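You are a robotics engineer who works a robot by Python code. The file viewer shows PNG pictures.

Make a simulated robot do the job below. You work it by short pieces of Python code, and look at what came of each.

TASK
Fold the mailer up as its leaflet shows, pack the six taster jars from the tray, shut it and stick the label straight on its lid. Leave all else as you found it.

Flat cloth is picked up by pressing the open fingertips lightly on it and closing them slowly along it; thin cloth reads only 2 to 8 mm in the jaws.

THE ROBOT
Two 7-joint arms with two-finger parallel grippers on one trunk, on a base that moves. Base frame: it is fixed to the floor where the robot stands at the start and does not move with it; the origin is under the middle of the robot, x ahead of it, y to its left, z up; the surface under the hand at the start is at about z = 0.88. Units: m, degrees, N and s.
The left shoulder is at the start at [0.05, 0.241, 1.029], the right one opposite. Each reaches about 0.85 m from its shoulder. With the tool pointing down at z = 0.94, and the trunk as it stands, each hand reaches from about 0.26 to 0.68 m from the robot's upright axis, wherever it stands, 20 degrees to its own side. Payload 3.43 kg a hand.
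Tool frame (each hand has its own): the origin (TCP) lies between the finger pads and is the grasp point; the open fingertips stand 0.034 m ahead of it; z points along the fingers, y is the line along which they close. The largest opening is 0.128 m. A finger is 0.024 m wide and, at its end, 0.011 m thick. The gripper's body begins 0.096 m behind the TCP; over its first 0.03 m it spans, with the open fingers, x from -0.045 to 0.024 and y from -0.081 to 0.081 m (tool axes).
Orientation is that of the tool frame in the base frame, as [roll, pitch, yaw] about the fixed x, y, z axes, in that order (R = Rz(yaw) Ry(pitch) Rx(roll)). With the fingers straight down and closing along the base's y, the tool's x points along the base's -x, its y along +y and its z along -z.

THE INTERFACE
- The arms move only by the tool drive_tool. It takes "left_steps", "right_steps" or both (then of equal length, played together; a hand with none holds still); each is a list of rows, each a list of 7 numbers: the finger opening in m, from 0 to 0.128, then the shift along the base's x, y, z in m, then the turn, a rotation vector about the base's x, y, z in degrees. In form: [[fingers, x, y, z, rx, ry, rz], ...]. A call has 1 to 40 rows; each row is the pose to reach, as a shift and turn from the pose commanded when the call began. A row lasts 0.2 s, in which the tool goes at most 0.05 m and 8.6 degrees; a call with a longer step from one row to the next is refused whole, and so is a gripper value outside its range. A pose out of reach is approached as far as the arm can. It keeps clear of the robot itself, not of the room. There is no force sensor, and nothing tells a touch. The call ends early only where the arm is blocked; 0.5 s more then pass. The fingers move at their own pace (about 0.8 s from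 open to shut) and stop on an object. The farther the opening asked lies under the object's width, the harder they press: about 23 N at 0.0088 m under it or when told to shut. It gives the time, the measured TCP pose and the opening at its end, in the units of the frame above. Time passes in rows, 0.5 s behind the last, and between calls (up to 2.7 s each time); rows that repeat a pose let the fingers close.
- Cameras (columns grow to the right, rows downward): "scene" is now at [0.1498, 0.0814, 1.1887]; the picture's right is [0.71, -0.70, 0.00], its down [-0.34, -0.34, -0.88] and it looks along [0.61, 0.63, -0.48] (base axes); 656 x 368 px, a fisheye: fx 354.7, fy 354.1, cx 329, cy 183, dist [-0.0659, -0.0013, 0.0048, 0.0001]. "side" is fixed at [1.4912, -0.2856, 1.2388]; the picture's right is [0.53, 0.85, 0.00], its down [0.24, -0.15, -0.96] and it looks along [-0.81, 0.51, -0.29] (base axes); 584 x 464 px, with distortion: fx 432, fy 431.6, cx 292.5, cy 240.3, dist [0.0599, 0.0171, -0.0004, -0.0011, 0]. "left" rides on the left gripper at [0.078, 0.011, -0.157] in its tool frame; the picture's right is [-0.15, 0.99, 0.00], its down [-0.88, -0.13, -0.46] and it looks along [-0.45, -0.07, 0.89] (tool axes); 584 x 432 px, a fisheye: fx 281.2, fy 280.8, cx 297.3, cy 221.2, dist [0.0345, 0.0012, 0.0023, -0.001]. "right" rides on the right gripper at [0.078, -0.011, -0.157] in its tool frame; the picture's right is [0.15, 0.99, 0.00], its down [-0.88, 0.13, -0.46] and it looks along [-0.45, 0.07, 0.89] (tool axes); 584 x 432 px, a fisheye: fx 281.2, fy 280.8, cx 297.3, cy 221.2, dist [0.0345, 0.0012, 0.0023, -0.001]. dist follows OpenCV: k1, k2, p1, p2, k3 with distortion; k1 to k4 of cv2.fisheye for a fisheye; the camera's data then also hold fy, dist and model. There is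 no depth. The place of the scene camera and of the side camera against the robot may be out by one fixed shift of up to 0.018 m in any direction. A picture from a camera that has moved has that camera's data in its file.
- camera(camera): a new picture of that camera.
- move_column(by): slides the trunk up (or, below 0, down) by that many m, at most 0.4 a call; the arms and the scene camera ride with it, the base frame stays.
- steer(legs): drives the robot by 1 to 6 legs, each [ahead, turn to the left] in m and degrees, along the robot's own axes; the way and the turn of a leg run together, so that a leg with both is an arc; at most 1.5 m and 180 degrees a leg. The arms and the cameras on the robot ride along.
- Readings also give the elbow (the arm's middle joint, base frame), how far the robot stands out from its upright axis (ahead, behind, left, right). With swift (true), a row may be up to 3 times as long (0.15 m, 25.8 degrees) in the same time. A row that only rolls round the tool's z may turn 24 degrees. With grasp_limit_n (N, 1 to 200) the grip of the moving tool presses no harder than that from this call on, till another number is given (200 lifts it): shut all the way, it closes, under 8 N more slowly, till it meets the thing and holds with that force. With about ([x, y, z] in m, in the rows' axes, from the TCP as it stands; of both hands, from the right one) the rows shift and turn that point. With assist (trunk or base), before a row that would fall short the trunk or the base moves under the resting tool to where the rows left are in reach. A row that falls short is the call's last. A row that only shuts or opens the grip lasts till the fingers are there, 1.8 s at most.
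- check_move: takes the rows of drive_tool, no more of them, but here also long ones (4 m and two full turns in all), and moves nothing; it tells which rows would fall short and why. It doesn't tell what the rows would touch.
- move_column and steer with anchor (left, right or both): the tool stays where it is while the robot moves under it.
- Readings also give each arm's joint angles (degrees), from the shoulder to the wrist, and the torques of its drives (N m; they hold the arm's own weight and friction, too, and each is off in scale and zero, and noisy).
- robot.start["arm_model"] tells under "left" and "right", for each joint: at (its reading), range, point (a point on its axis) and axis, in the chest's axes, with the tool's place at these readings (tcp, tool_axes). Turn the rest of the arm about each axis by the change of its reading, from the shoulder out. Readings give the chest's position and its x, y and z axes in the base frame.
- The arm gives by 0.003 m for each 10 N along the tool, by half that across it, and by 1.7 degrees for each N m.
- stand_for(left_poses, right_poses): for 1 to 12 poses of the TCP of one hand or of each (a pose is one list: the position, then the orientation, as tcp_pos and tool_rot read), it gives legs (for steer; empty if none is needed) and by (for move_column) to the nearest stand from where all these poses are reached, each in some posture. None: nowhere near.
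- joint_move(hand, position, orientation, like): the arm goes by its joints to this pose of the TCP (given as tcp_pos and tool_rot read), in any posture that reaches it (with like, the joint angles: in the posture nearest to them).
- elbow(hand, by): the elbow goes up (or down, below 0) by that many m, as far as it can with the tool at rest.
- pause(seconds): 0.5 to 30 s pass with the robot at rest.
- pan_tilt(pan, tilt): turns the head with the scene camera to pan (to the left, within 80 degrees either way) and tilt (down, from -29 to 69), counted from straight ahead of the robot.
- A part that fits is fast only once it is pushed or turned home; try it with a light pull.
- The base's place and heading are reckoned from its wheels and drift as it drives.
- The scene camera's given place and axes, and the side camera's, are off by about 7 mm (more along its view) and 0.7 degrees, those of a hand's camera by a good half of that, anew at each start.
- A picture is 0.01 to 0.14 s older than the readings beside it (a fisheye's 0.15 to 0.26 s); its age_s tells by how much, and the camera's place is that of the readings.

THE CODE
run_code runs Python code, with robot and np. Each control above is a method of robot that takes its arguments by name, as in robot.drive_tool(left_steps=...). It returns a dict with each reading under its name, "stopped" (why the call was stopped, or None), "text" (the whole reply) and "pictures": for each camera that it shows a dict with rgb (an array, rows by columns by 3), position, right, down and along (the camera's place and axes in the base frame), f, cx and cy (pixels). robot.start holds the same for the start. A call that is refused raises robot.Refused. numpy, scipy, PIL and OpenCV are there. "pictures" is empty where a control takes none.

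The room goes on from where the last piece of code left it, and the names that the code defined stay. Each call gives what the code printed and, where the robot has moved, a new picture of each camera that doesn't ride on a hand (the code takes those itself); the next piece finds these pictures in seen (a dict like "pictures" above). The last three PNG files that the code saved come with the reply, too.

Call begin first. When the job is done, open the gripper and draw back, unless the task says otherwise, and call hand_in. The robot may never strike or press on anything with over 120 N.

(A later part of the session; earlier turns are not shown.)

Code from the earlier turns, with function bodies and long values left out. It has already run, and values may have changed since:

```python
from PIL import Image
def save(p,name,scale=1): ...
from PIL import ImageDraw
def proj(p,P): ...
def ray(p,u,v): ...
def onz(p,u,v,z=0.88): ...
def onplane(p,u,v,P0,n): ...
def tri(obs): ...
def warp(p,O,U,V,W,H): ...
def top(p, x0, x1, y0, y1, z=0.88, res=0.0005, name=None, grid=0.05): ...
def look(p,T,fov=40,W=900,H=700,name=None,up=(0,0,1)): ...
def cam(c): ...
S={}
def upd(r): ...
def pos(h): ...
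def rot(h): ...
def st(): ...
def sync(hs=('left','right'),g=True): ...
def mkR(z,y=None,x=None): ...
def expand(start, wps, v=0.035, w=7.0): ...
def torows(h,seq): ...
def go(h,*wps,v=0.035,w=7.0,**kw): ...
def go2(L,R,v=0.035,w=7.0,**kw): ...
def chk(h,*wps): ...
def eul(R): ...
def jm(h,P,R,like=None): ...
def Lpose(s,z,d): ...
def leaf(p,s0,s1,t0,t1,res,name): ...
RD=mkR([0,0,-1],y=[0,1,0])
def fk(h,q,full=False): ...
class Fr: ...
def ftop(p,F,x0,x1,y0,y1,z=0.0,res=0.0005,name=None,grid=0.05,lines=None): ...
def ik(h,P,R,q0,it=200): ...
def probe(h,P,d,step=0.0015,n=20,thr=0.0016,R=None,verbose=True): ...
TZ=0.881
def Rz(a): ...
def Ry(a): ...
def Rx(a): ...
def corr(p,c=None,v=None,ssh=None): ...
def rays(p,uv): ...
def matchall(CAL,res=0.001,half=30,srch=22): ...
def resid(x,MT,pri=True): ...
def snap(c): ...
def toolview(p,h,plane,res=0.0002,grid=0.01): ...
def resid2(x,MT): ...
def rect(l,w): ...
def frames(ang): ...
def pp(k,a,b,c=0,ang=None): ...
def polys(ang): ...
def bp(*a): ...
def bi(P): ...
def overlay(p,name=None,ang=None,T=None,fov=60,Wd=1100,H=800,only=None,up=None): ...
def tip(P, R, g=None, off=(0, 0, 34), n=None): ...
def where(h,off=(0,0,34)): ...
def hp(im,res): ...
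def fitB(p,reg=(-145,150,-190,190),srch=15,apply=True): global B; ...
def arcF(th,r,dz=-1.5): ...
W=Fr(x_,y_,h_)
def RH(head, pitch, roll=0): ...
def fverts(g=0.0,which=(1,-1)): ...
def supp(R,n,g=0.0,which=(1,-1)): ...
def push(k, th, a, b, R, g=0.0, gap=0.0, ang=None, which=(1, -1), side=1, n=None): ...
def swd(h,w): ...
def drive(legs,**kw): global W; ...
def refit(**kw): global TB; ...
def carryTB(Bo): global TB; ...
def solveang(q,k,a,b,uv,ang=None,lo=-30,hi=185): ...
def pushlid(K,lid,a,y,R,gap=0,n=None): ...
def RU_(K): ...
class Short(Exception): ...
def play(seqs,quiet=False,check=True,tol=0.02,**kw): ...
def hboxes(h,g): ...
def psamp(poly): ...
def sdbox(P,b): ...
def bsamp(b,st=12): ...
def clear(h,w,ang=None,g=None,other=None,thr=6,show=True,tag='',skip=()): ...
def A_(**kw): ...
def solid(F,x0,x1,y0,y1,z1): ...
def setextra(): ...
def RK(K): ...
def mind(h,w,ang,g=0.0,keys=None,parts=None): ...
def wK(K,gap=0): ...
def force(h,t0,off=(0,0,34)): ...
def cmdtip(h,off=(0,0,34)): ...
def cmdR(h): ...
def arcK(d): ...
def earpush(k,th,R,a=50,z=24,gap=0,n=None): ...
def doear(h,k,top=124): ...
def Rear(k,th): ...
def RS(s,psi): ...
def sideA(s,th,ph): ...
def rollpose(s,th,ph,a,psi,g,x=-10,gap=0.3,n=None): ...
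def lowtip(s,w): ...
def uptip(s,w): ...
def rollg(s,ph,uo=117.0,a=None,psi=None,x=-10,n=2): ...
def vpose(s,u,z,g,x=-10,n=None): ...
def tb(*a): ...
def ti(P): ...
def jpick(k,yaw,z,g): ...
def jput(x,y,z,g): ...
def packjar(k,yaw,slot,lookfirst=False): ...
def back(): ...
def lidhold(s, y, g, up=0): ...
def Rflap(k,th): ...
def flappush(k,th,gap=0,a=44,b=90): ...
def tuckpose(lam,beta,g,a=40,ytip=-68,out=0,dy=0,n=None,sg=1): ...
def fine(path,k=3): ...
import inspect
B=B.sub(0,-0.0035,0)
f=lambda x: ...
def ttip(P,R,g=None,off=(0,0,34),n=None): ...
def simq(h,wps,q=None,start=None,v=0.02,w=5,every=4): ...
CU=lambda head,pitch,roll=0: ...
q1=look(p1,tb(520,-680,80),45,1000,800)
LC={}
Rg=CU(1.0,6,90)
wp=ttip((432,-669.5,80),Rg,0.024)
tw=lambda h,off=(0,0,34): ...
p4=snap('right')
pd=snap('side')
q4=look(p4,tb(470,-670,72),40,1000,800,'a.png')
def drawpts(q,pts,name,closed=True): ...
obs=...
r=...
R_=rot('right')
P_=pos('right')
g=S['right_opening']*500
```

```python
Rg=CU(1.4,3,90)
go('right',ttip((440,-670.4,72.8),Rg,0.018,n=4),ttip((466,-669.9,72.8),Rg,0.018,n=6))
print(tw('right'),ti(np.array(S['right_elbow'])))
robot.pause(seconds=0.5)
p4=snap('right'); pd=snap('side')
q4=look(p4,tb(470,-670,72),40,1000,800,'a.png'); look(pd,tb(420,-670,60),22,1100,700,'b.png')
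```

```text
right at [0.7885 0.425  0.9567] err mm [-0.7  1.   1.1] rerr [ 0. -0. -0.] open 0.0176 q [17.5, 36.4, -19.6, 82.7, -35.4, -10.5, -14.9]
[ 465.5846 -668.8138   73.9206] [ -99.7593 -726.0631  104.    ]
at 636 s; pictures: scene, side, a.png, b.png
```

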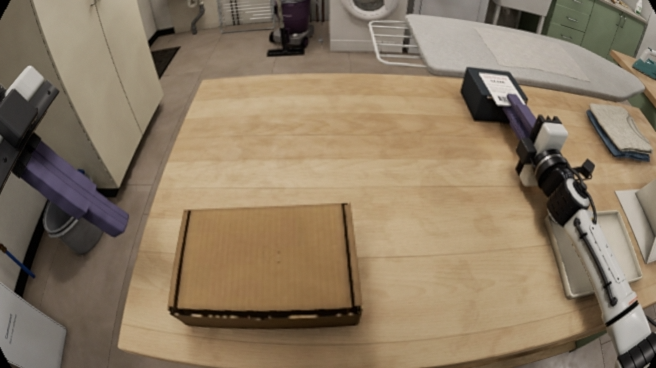

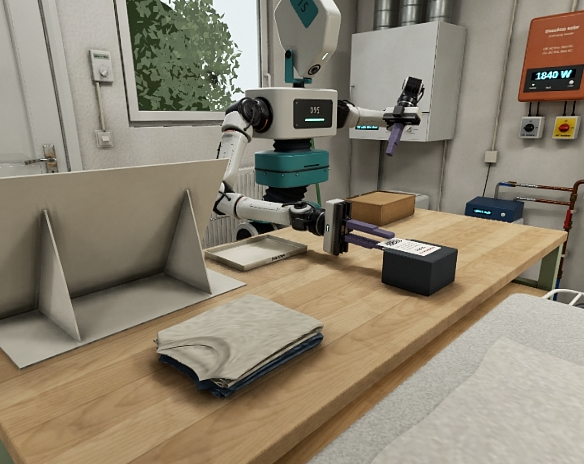

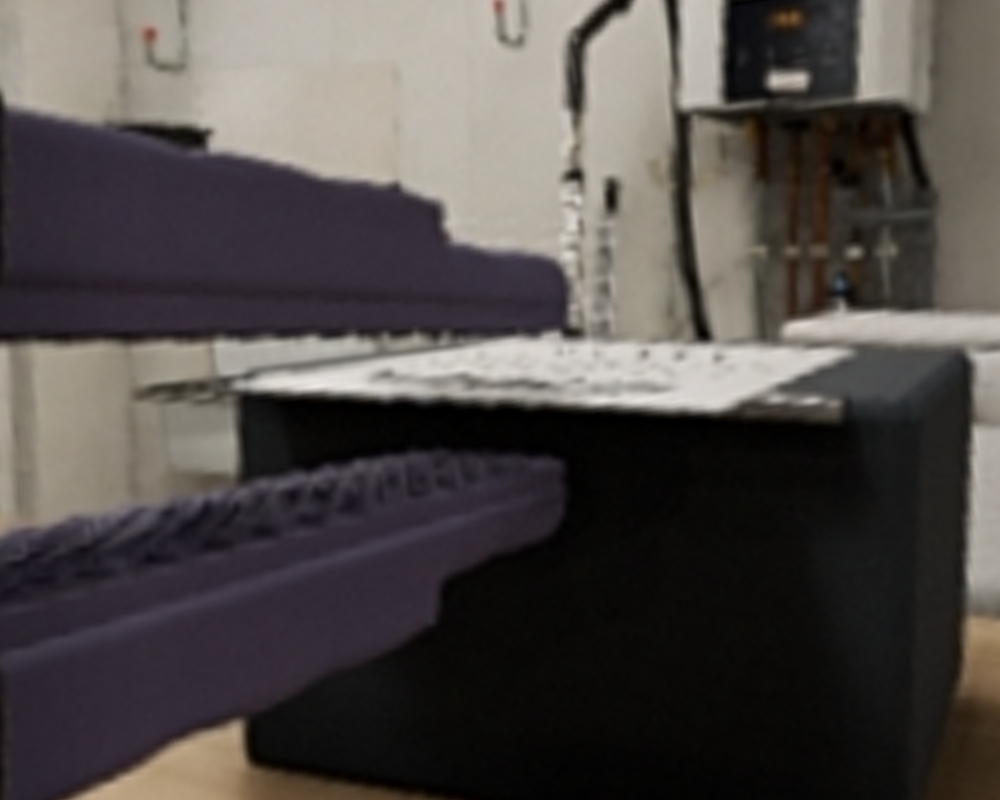

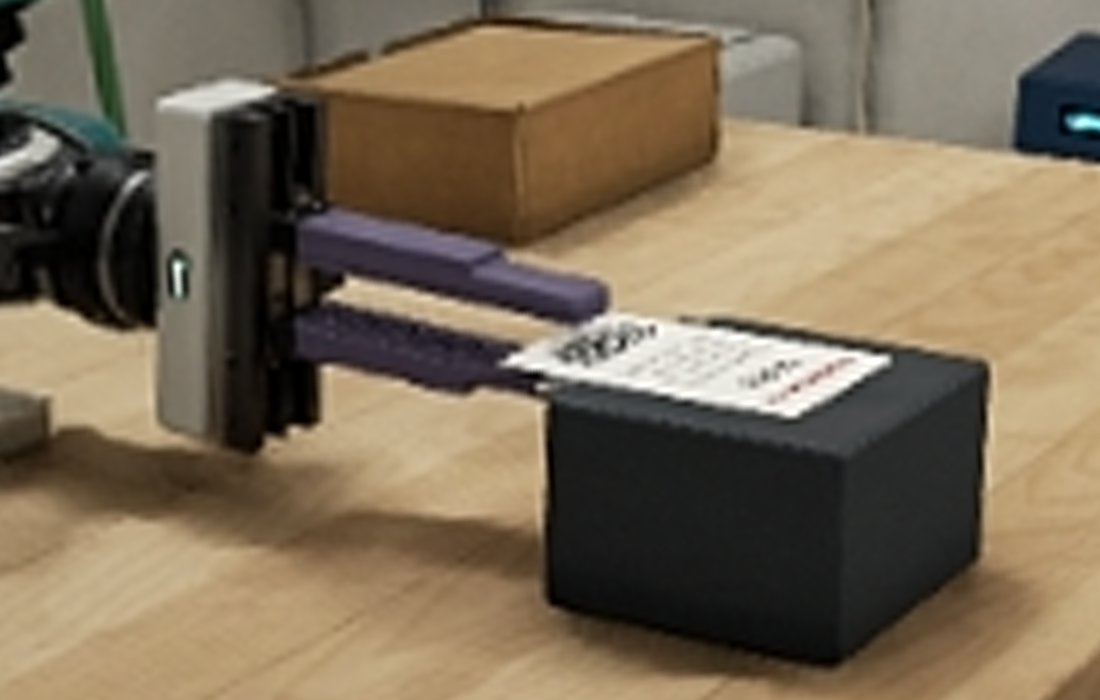

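```python
Rg=CU(1.4,1.8,90)
go('right',ttip((466.3,-670.2,73.5),Rg,0.008,n=3))
print(tw('right'))
t0r=list(S['right_joint torques'])
go('right',(None,None,0.0,5))
print(tw('right'),S['right_opening'],force('right',t0r))
p4=snap('right'); pd=snap('side')
q4=look(p4,tb(470,-670,72),40,1000,800,'a.png'); look(pd,tb(420,-670,60),22,1100,700,'b.png')
```

```text
right at [0.7884 0.4246 0.9568] err mm [-1.1  0.8  1.2] rerr [-0.2  0.2 -0. ] open 0.0076 q [16.6, 34.4, -17.0, 82.1, -37.8, -8.6, -15.2]
[ 465.4146 -669.1781   74.6134]
right at [0.7883 0.4247 0.9571] err mm [-1.2  0.9  1.5] rerr [-0.  -0.3 -0. ] open 0.0 q [16.3, 33.5, -15.9, 81.8, -38.7, -7.8, -15.4]
[ 465.3515 -669.0557   75.21  ] 0.0 (array([ 1.3, -0.3,  2.5]), array([-0.04, -0.15,  0.13,  0.01, -0.02, -0.04, -0.  ]))
at 638 s; pictures: scene, side, a.png, b.png
```

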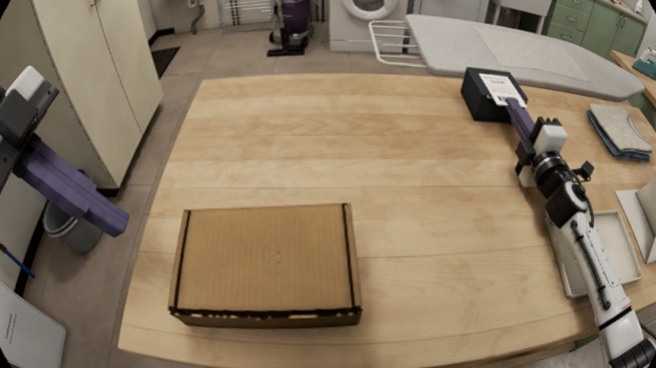

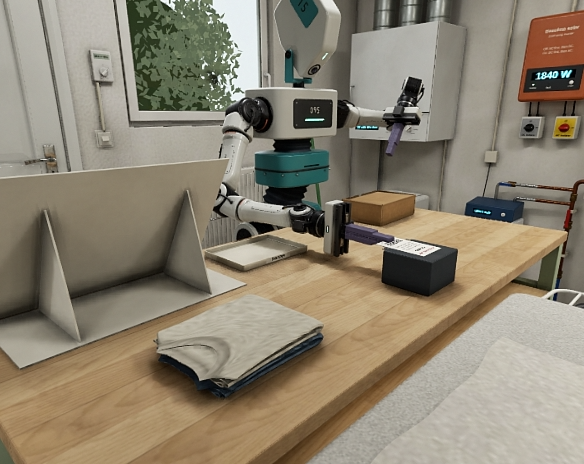

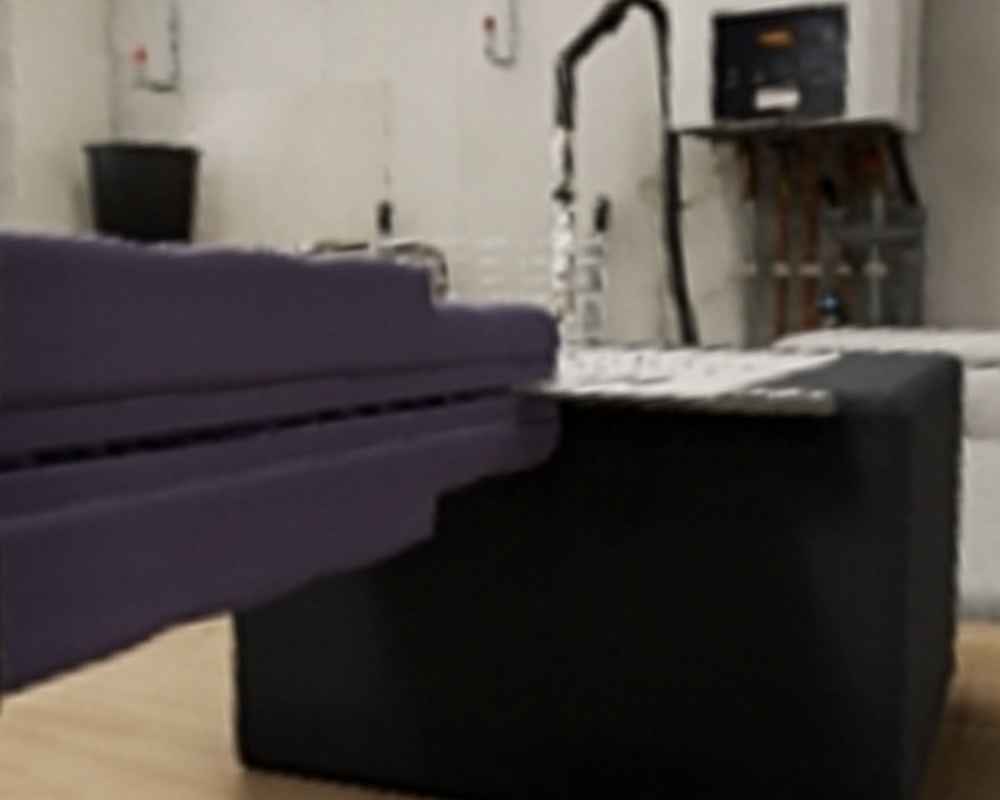

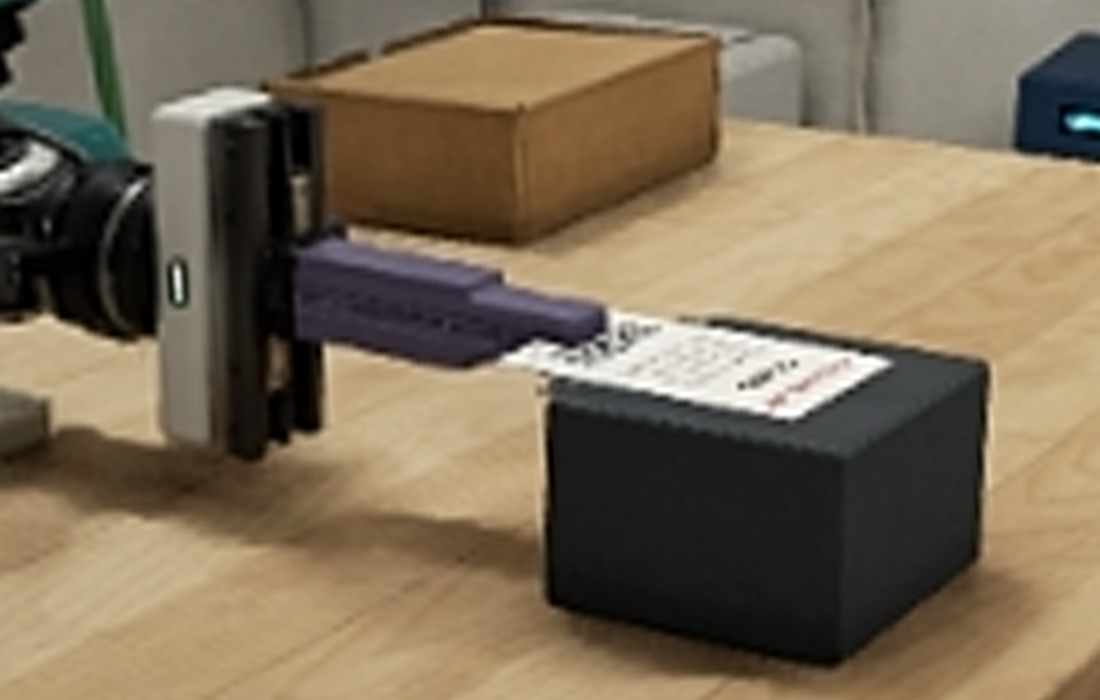

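```python
go('right',ttip((465,-670.2,79),Rg,0.0,n=4),ttip((462,-670.2,90),Rg,0.0,n=4))
print(tw('right'),S['right_opening'],force('right',t0r))
p4=snap('right'); pd=snap('side')
q4=look(p4,tb(490,-670,80),40,1000,800,'a.png'); look(pd,tb(450,-670,70),18,1100,700,'b.png')
```

```text
right at [0.7848 0.4226 0.9731] err mm [-0.5 -0.1  1. ] rerr [-0.2  0.   0.1] open 0.0 q [17.1, 38.2, -19.8, 85.5, -34.3, -12.0, -14.7]
[ 461.4322 -670.1674   90.9727] 0.0 (array([ 0.8,  0.9, -0.8]), array([ 0.21,  0.58, -0.53, -0.03,  0.07,  0.11,  0.03]))
at 640 s; pictures: scene, side, a.png, b.png
```

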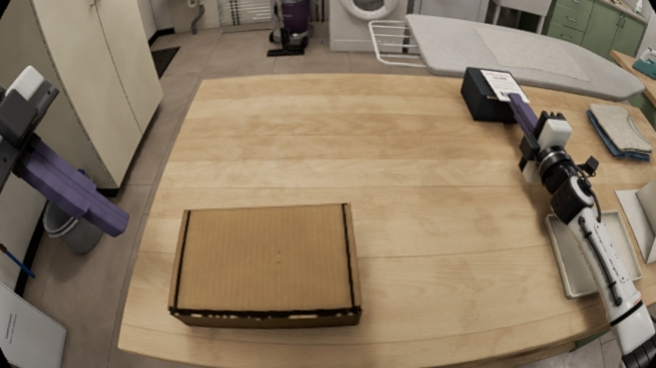

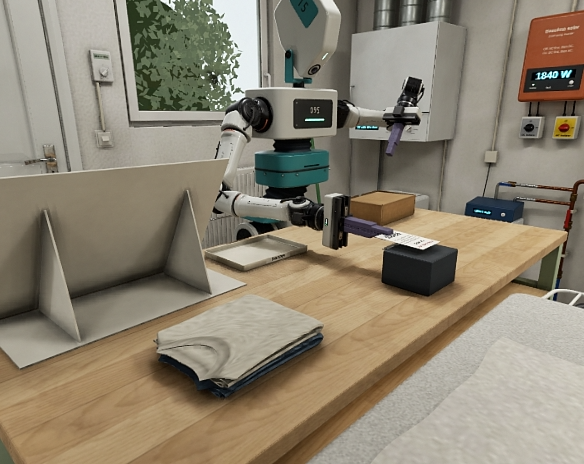

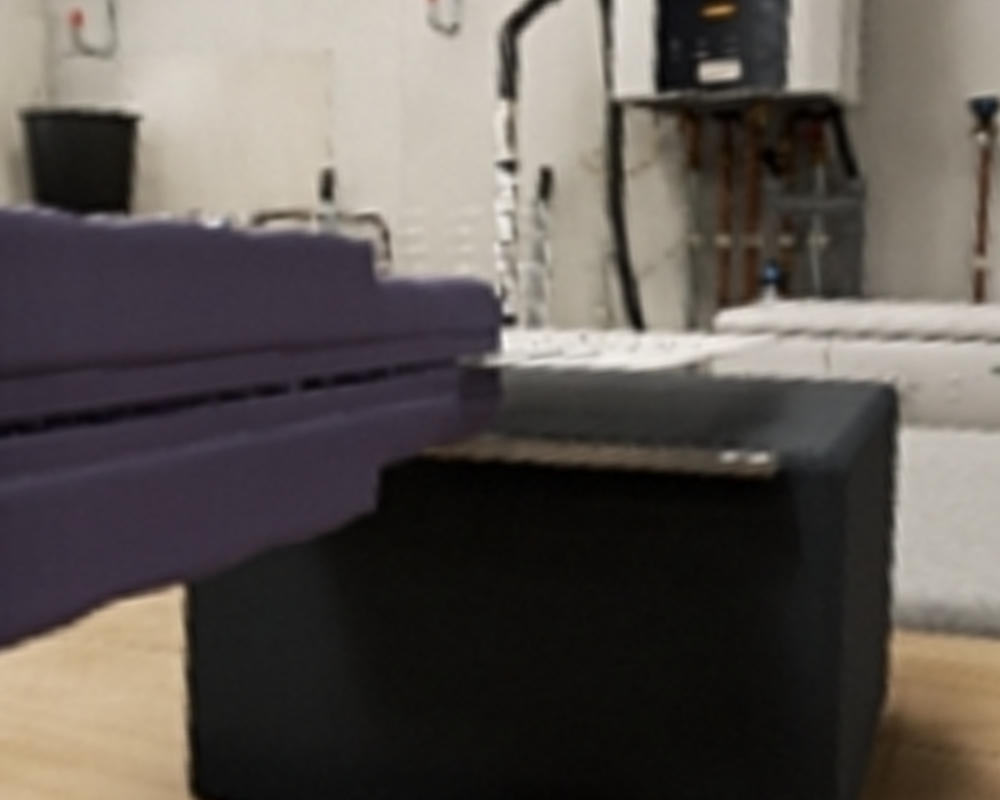

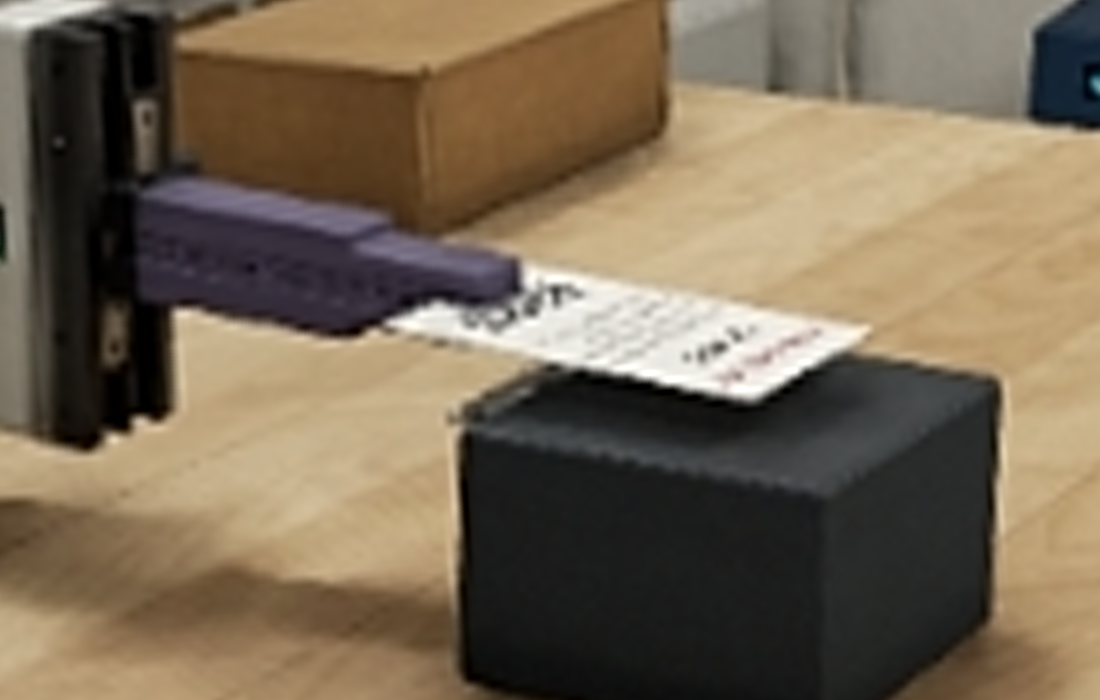

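```python
go('right',ttip((440,-660,150),CU(1.4,5,90),0.0),ttip((400,-600,190),CU(10,8,90),0.0),v=0.02)
st()
pR=[tip((-39,-20,85),CU(0,9,90)),tip((-85,-20,92),CU(0,9,90)),tip((-39,-20,130),CU(0,9,90))]
for nm,Rl in (('RD',RD),('RH75',RH(0,75)),('RH65',RH(0,65))):
    pL=[tip((55,-20,70),Rl),tip((55,-20,130),Rl),tip((-50,-20,70),Rl)]
    r=robot.stand_for(left_poses=[list(map(float,w[0]))+eul(w[1]) for w in pL],right_poses=[list(map(float,w[0]))+eul(w[1]) for w in pR]); print(nm,r['text'])
print(S['text'])
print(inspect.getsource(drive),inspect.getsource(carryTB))
```

```text
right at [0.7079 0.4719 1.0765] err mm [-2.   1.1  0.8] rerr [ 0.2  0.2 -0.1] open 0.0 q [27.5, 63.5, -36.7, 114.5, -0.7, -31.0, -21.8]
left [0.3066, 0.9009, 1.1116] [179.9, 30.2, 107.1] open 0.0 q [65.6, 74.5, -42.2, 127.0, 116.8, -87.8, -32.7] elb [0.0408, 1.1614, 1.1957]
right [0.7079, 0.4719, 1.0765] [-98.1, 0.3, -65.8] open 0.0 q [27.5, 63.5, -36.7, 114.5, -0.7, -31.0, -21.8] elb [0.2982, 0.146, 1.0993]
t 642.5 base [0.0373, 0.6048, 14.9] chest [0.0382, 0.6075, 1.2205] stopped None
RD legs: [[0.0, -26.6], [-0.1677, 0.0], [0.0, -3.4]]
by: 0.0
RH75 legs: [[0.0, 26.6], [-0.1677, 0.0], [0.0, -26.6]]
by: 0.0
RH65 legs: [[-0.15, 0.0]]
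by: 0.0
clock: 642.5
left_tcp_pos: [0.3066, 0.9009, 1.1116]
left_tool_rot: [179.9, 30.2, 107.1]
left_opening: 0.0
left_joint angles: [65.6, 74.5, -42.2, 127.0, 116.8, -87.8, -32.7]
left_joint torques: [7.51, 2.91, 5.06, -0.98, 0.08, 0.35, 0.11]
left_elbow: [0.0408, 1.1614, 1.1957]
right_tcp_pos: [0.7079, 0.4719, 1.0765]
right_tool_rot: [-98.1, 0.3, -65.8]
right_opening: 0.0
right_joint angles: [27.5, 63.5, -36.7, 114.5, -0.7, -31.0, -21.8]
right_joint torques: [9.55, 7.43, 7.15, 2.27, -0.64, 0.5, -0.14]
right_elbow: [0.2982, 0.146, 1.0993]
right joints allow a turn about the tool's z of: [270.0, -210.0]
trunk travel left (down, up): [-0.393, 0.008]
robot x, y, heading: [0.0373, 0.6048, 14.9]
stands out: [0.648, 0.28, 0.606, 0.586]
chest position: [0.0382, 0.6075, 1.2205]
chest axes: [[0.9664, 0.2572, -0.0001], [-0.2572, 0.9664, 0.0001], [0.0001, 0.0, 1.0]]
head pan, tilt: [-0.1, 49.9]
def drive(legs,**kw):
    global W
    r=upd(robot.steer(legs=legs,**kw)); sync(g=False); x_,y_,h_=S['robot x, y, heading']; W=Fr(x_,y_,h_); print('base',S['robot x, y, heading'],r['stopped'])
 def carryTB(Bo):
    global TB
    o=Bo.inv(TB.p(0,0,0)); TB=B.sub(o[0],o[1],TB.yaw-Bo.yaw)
at 642 s; pictures: scene, side
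```

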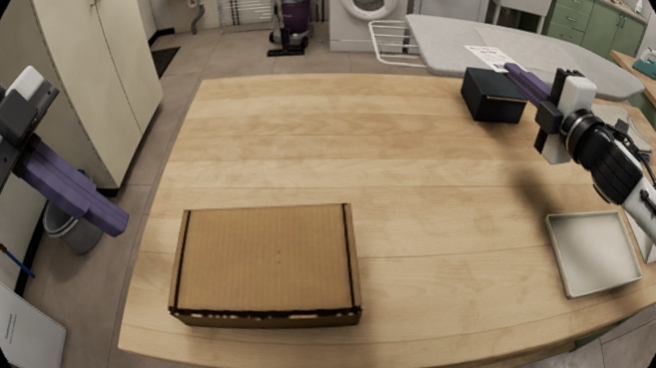

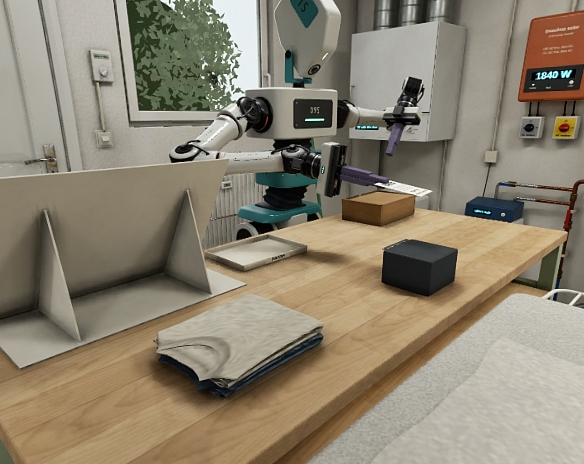

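```python
upd(robot.pan_tilt(pan=80,tilt=45)); robot.pause(seconds=0.5); pa=snap('scene')
upd(robot.pan_tilt(pan=-80,tilt=45)); robot.pause(seconds=0.5); pb=snap('scene')
upd(robot.pan_tilt(pan=0,tilt=45))
Image.fromarray(np.vstack([pa['rgb'],pb['rgb']])).resize((984,1104)).save('a.png')
A1=np.array(ftop(pa,W,-1.4,0.6,0,1.6,-TZ,0.004,None,0.2)); A2=np.array(ftop(pb,W,-1.4,0.6,-1.6,0,-TZ,0.004,None,0.2))
Image.fromarray(np.hstack([A1,A2])).save('b.png')
```

```text
at 650 s; pictures: scene, side, a.png, b.png
```

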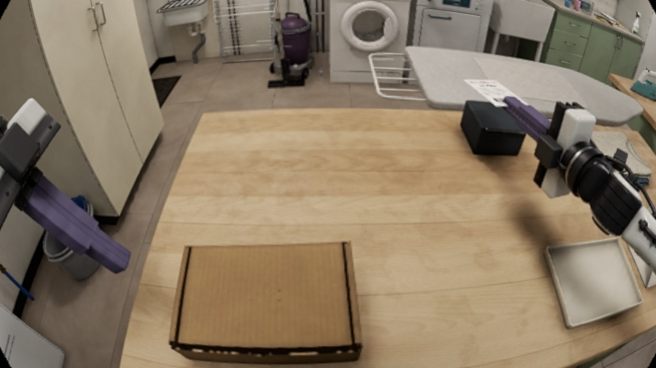

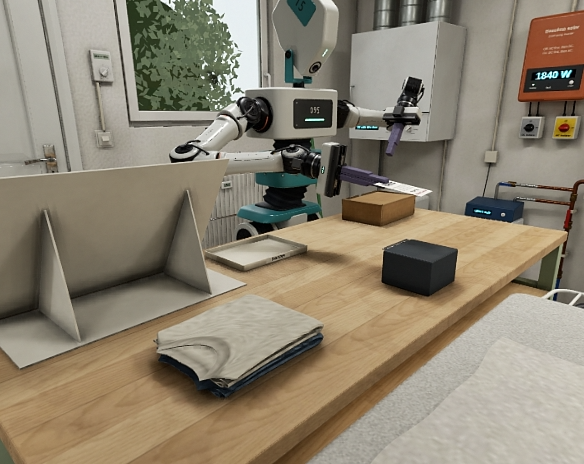

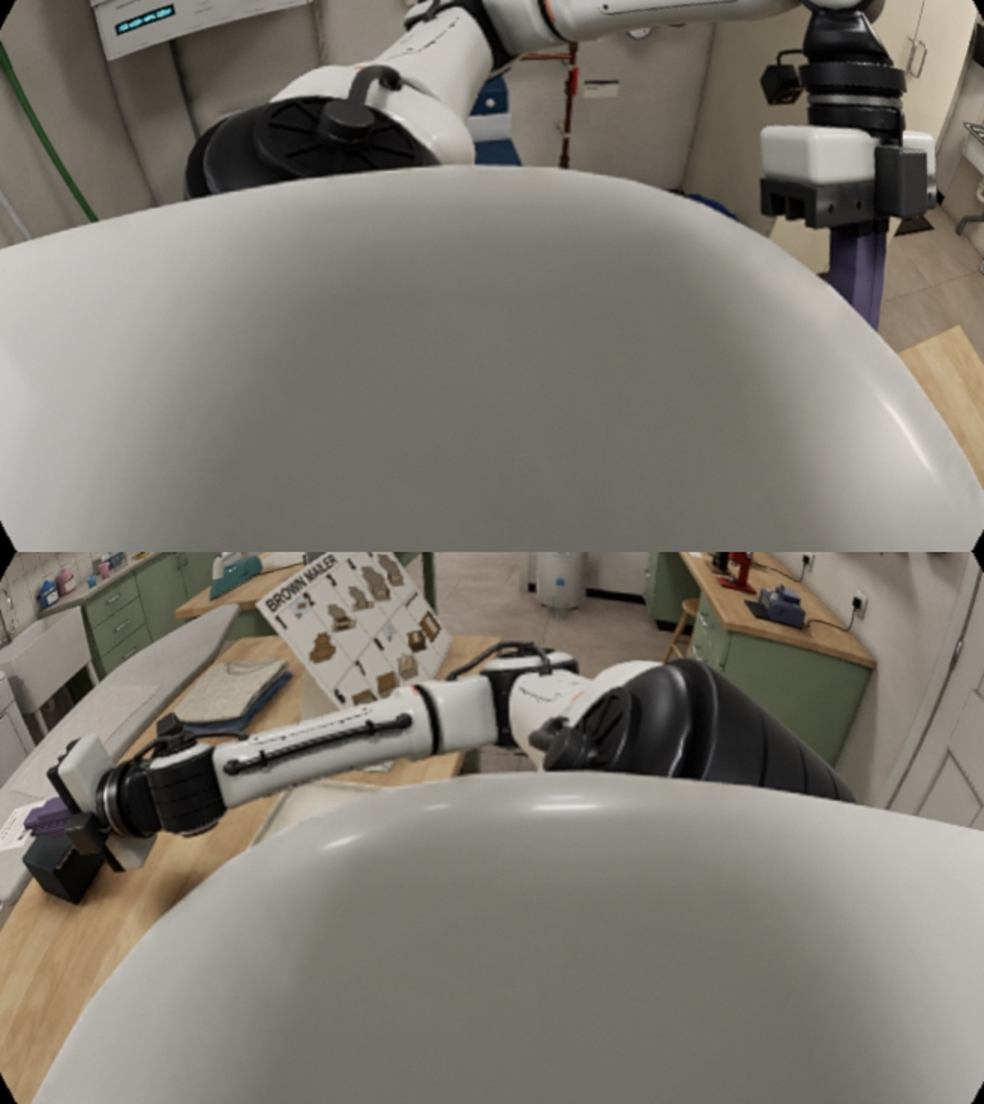

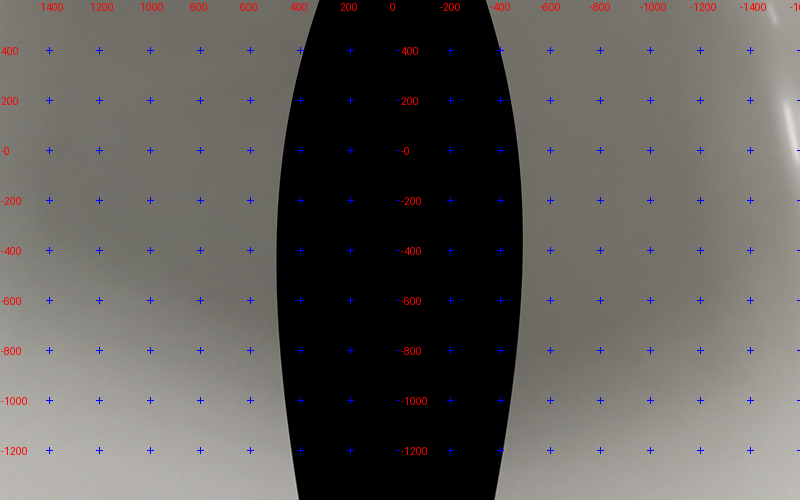

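```python
print('bench corner at wall',W.inv(onz(pb,584,74,0.9)))
wl=(W.p(0.17,0.47,0.20),W.R(RH(-120,60)),0.05)
q=simq('left',[wl],every=6)
chk('left',wl)
```

```text
bench corner at wall [-0.7442 -1.3188  0.019 ]
0 [ 64.  79. -41. 127. 119. -88. -39.] e 0.000 elb [-134.  237.  321.]
6 [ 58. 104. -46. 124. 132. -89. -76.] e 0.000 elb [-250.  239.  383.]
12 [  61.  117.  -58.  116.  132.  -99. -109.] e 0.000 elb [-309.  218.  410.]
15 [  61.  120.  -63.  110.  128. -105. -124.] e 0.000 elb [-325.  210.  415.]
every row is in reach
at 650 s; pictures: scene, side
```

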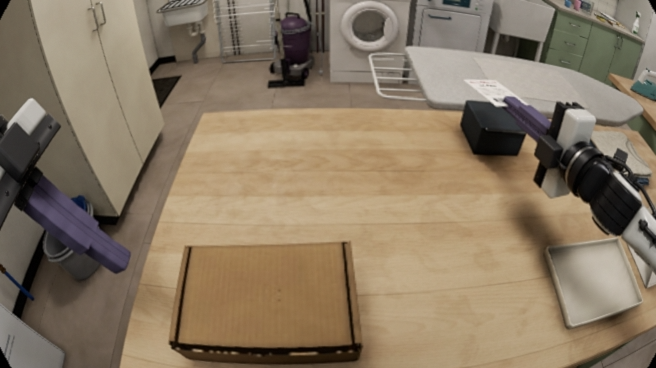

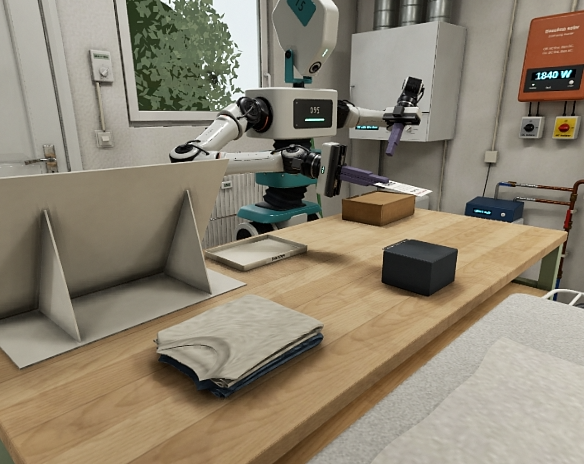

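```python
go('left',wl)
pl=snap('left'); Image.fromarray(pl['rgb']).resize((1168,864)).save('a.png')
ftop(pl,W,-1.2,0.4,-1.0,1.0,-TZ,0.0025,'b.png',0.2)
```

```text
left at [0.079  1.1027 1.0823] err mm [-0.7 -1.9  1.3] rerr [-0.  -0.1  0.2] open 0.0504 q [61.6, 120.8, -62.7, 111.1, 128.7, -104.5, -123.6]
at 653 s; pictures: scene, side, a.png, b.png
```

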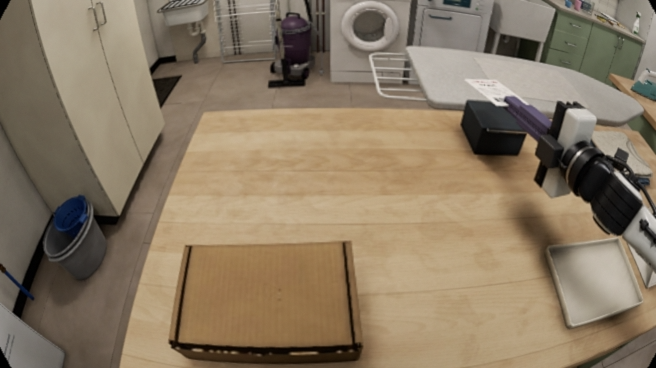

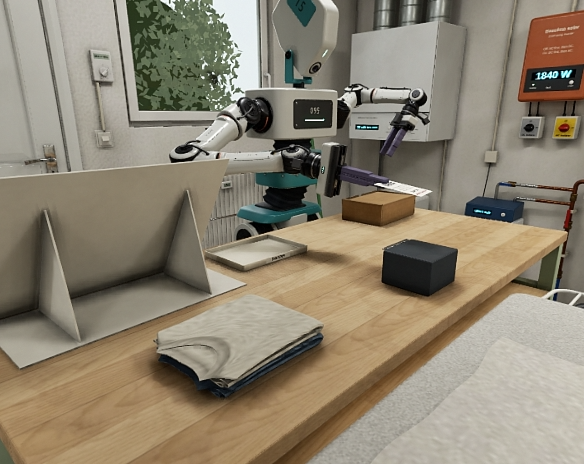

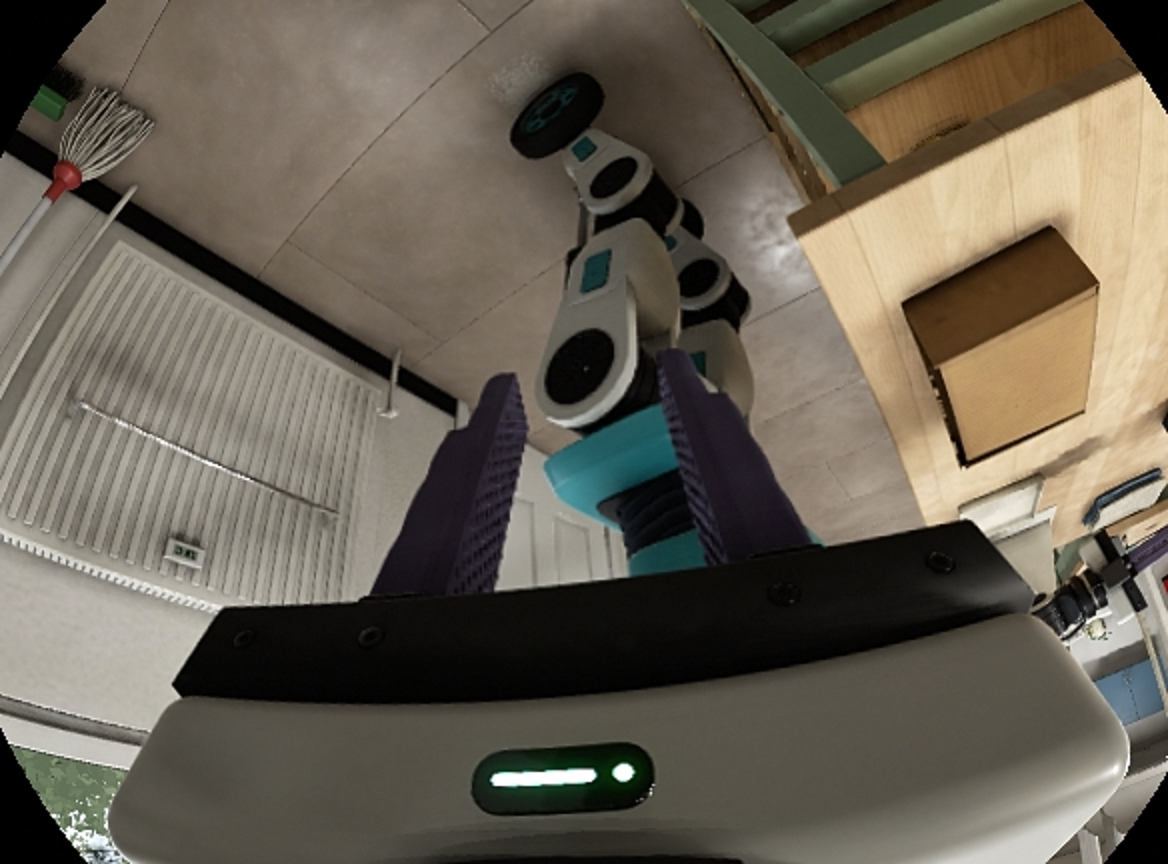

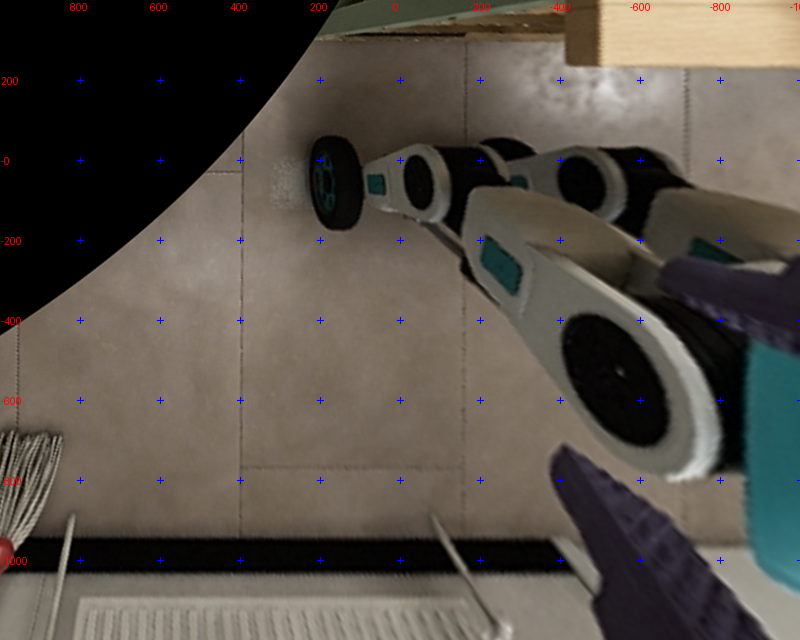

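```python
w1=(W.p(0.33,0.33,0.24),W.R(RH(-70,65)),0.05); w2=(W.p(0.50,0.20,0.24),W.R(RH(0,68)),0.05)
q=simq('left',[w1,w2],every=8)
go('left',w1,w2)
drive([[-0.18,0]])
st()
robot.pause(seconds=0.5)
ps=snap('scene'); overlay(ps,'a.png',T=(0,0,50),fov=36,only=['lid','F','R'])
```

```text
0 [  61.  120.  -61.  112.  130. -102. -117.] e 0.000 elb [-321.  213.  415.]
8 [ 54. 107. -40. 122. 129. -84. -58.] e 0.000 elb [-260.  235.  400.]
16 [ 58.  71. -28. 126.  97. -98.   9.] e 0.000 elb [-100.  227.  296.]
24 [  75.   42.  -47.  114.   71. -112.   53.] e 0.000 elb [ 33. 135. 289.]
25 [  76.   39.  -49.  111.   68. -114.   57.] e 0.000 elb [ 45. 120. 292.]
left at [0.4685 0.9275 1.1228] err mm [-0.5 -3.1  1.8] rerr [0.3 0.1 0.2] open 0.0504 q [82.0, 41.6, -56.8, 110.4, 72.5, -108.7, 59.8]
base [-0.1408, 0.5572, 14.6] None
left [0.2919, 0.8801, 1.1232] [179.7, 22.1, -164.9] open 0.0504 q [81.9, 41.7, -56.7, 110.5, 72.5, -108.5, 59.5] elb [0.0335, 1.0525, 1.1993]
right [0.5323, 0.4228, 1.0758] [-98.1, 0.3, -65.7] open 0.0 q [28.2, 63.9, -37.7, 114.4, -1.4, -30.9, -20.6] elb [0.1252, 0.0985, 1.0974]
t 658.7 base [-0.1408, 0.5572, 14.6] chest [-0.1381, 0.5593, 1.2226] stopped None
at 659 s; pictures: scene, side, a.png
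```

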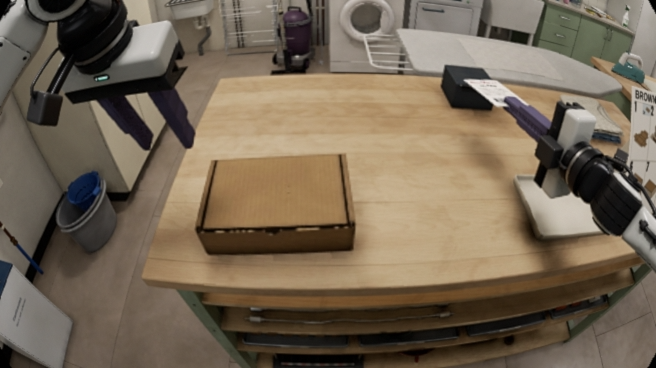

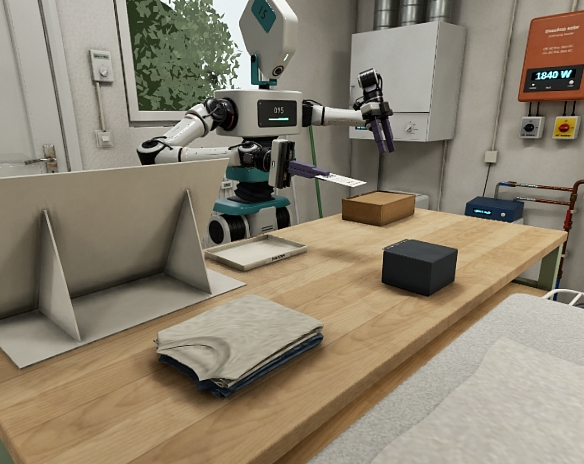

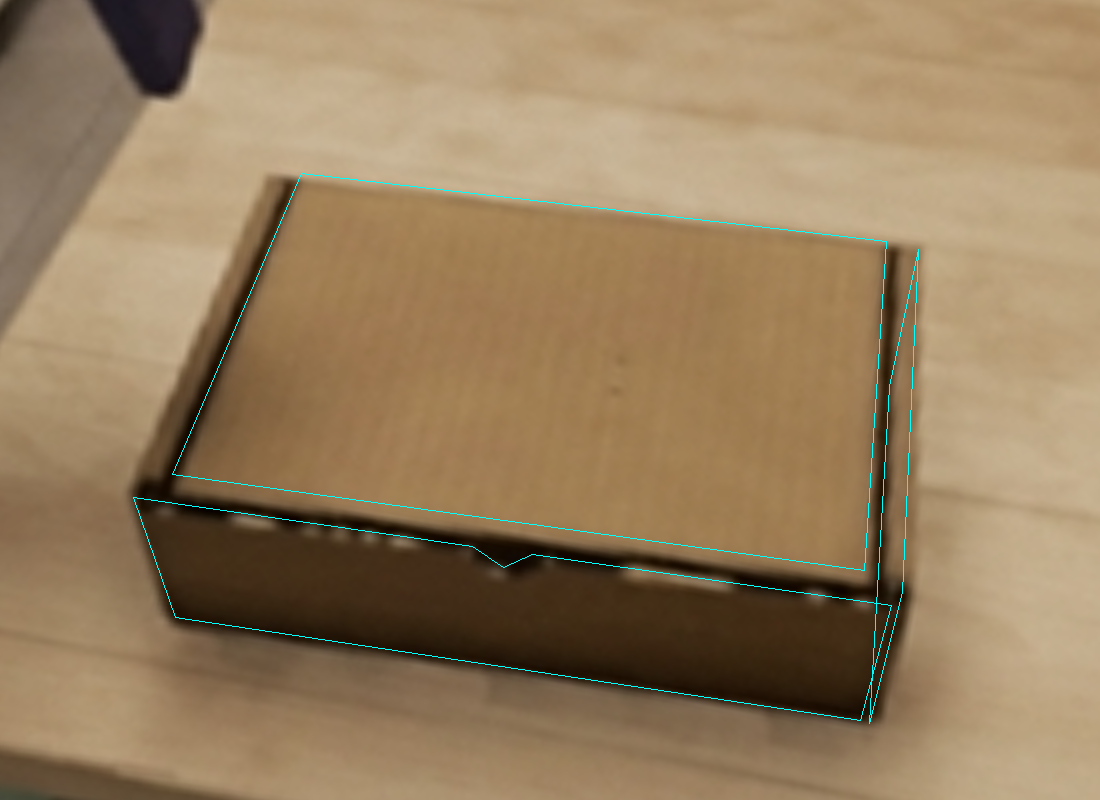

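```python
Bo=B; B=B.sub(-0.004,-0.001,0); carryTB(Bo)
for pit in (60,65,70,75):
    for P in ((50,-20,70),(50,-20,130)):
        w=tip(P,RH(0,pit)); print(pit,P,round(swd('left',w),3))
RL=RH(0,66)
wl=tip((60,-10,125),RL,0.11)
q=simq('left',[wl],every=20)
go('left',wl); robot.pause(seconds=0.5)
pl=snap('left'); ftop(pl,B,-0.11,0.11,-0.15,0.15,0.0695,0.00025,'a.png',0.02)
Image.fromarray(pl['rgb']).resize((1168,864)).save('b.png')
```

```text
60 (50, -20, 70) 0.466
60 (50, -20, 130) 0.465
65 (50, -20, 70) 0.485
65 (50, -20, 130) 0.485
70 (50, -20, 70) 0.504
70 (50, -20, 130) 0.505
75 (50, -20, 70) 0.524
75 (50, -20, 130) 0.527
0 [  82.   39.  -58.  108.   70. -107.   60.] e 0.000 elb [-134.  118.  315.]
9 [ 80.  16. -69.  80.  55. -94.  59.] e 0.000 elb [-83.   4. 294.]
left at [0.431  0.7875 1.0365] err mm [ 0.8  0.8 -0.6] rerr [-0.   0.1 -0.1] open 0.1102 q [83.5, 17.4, -74.6, 79.6, 60.0, -90.6, 60.6]
at 662 s; pictures: scene, side, a.png, b.png
```

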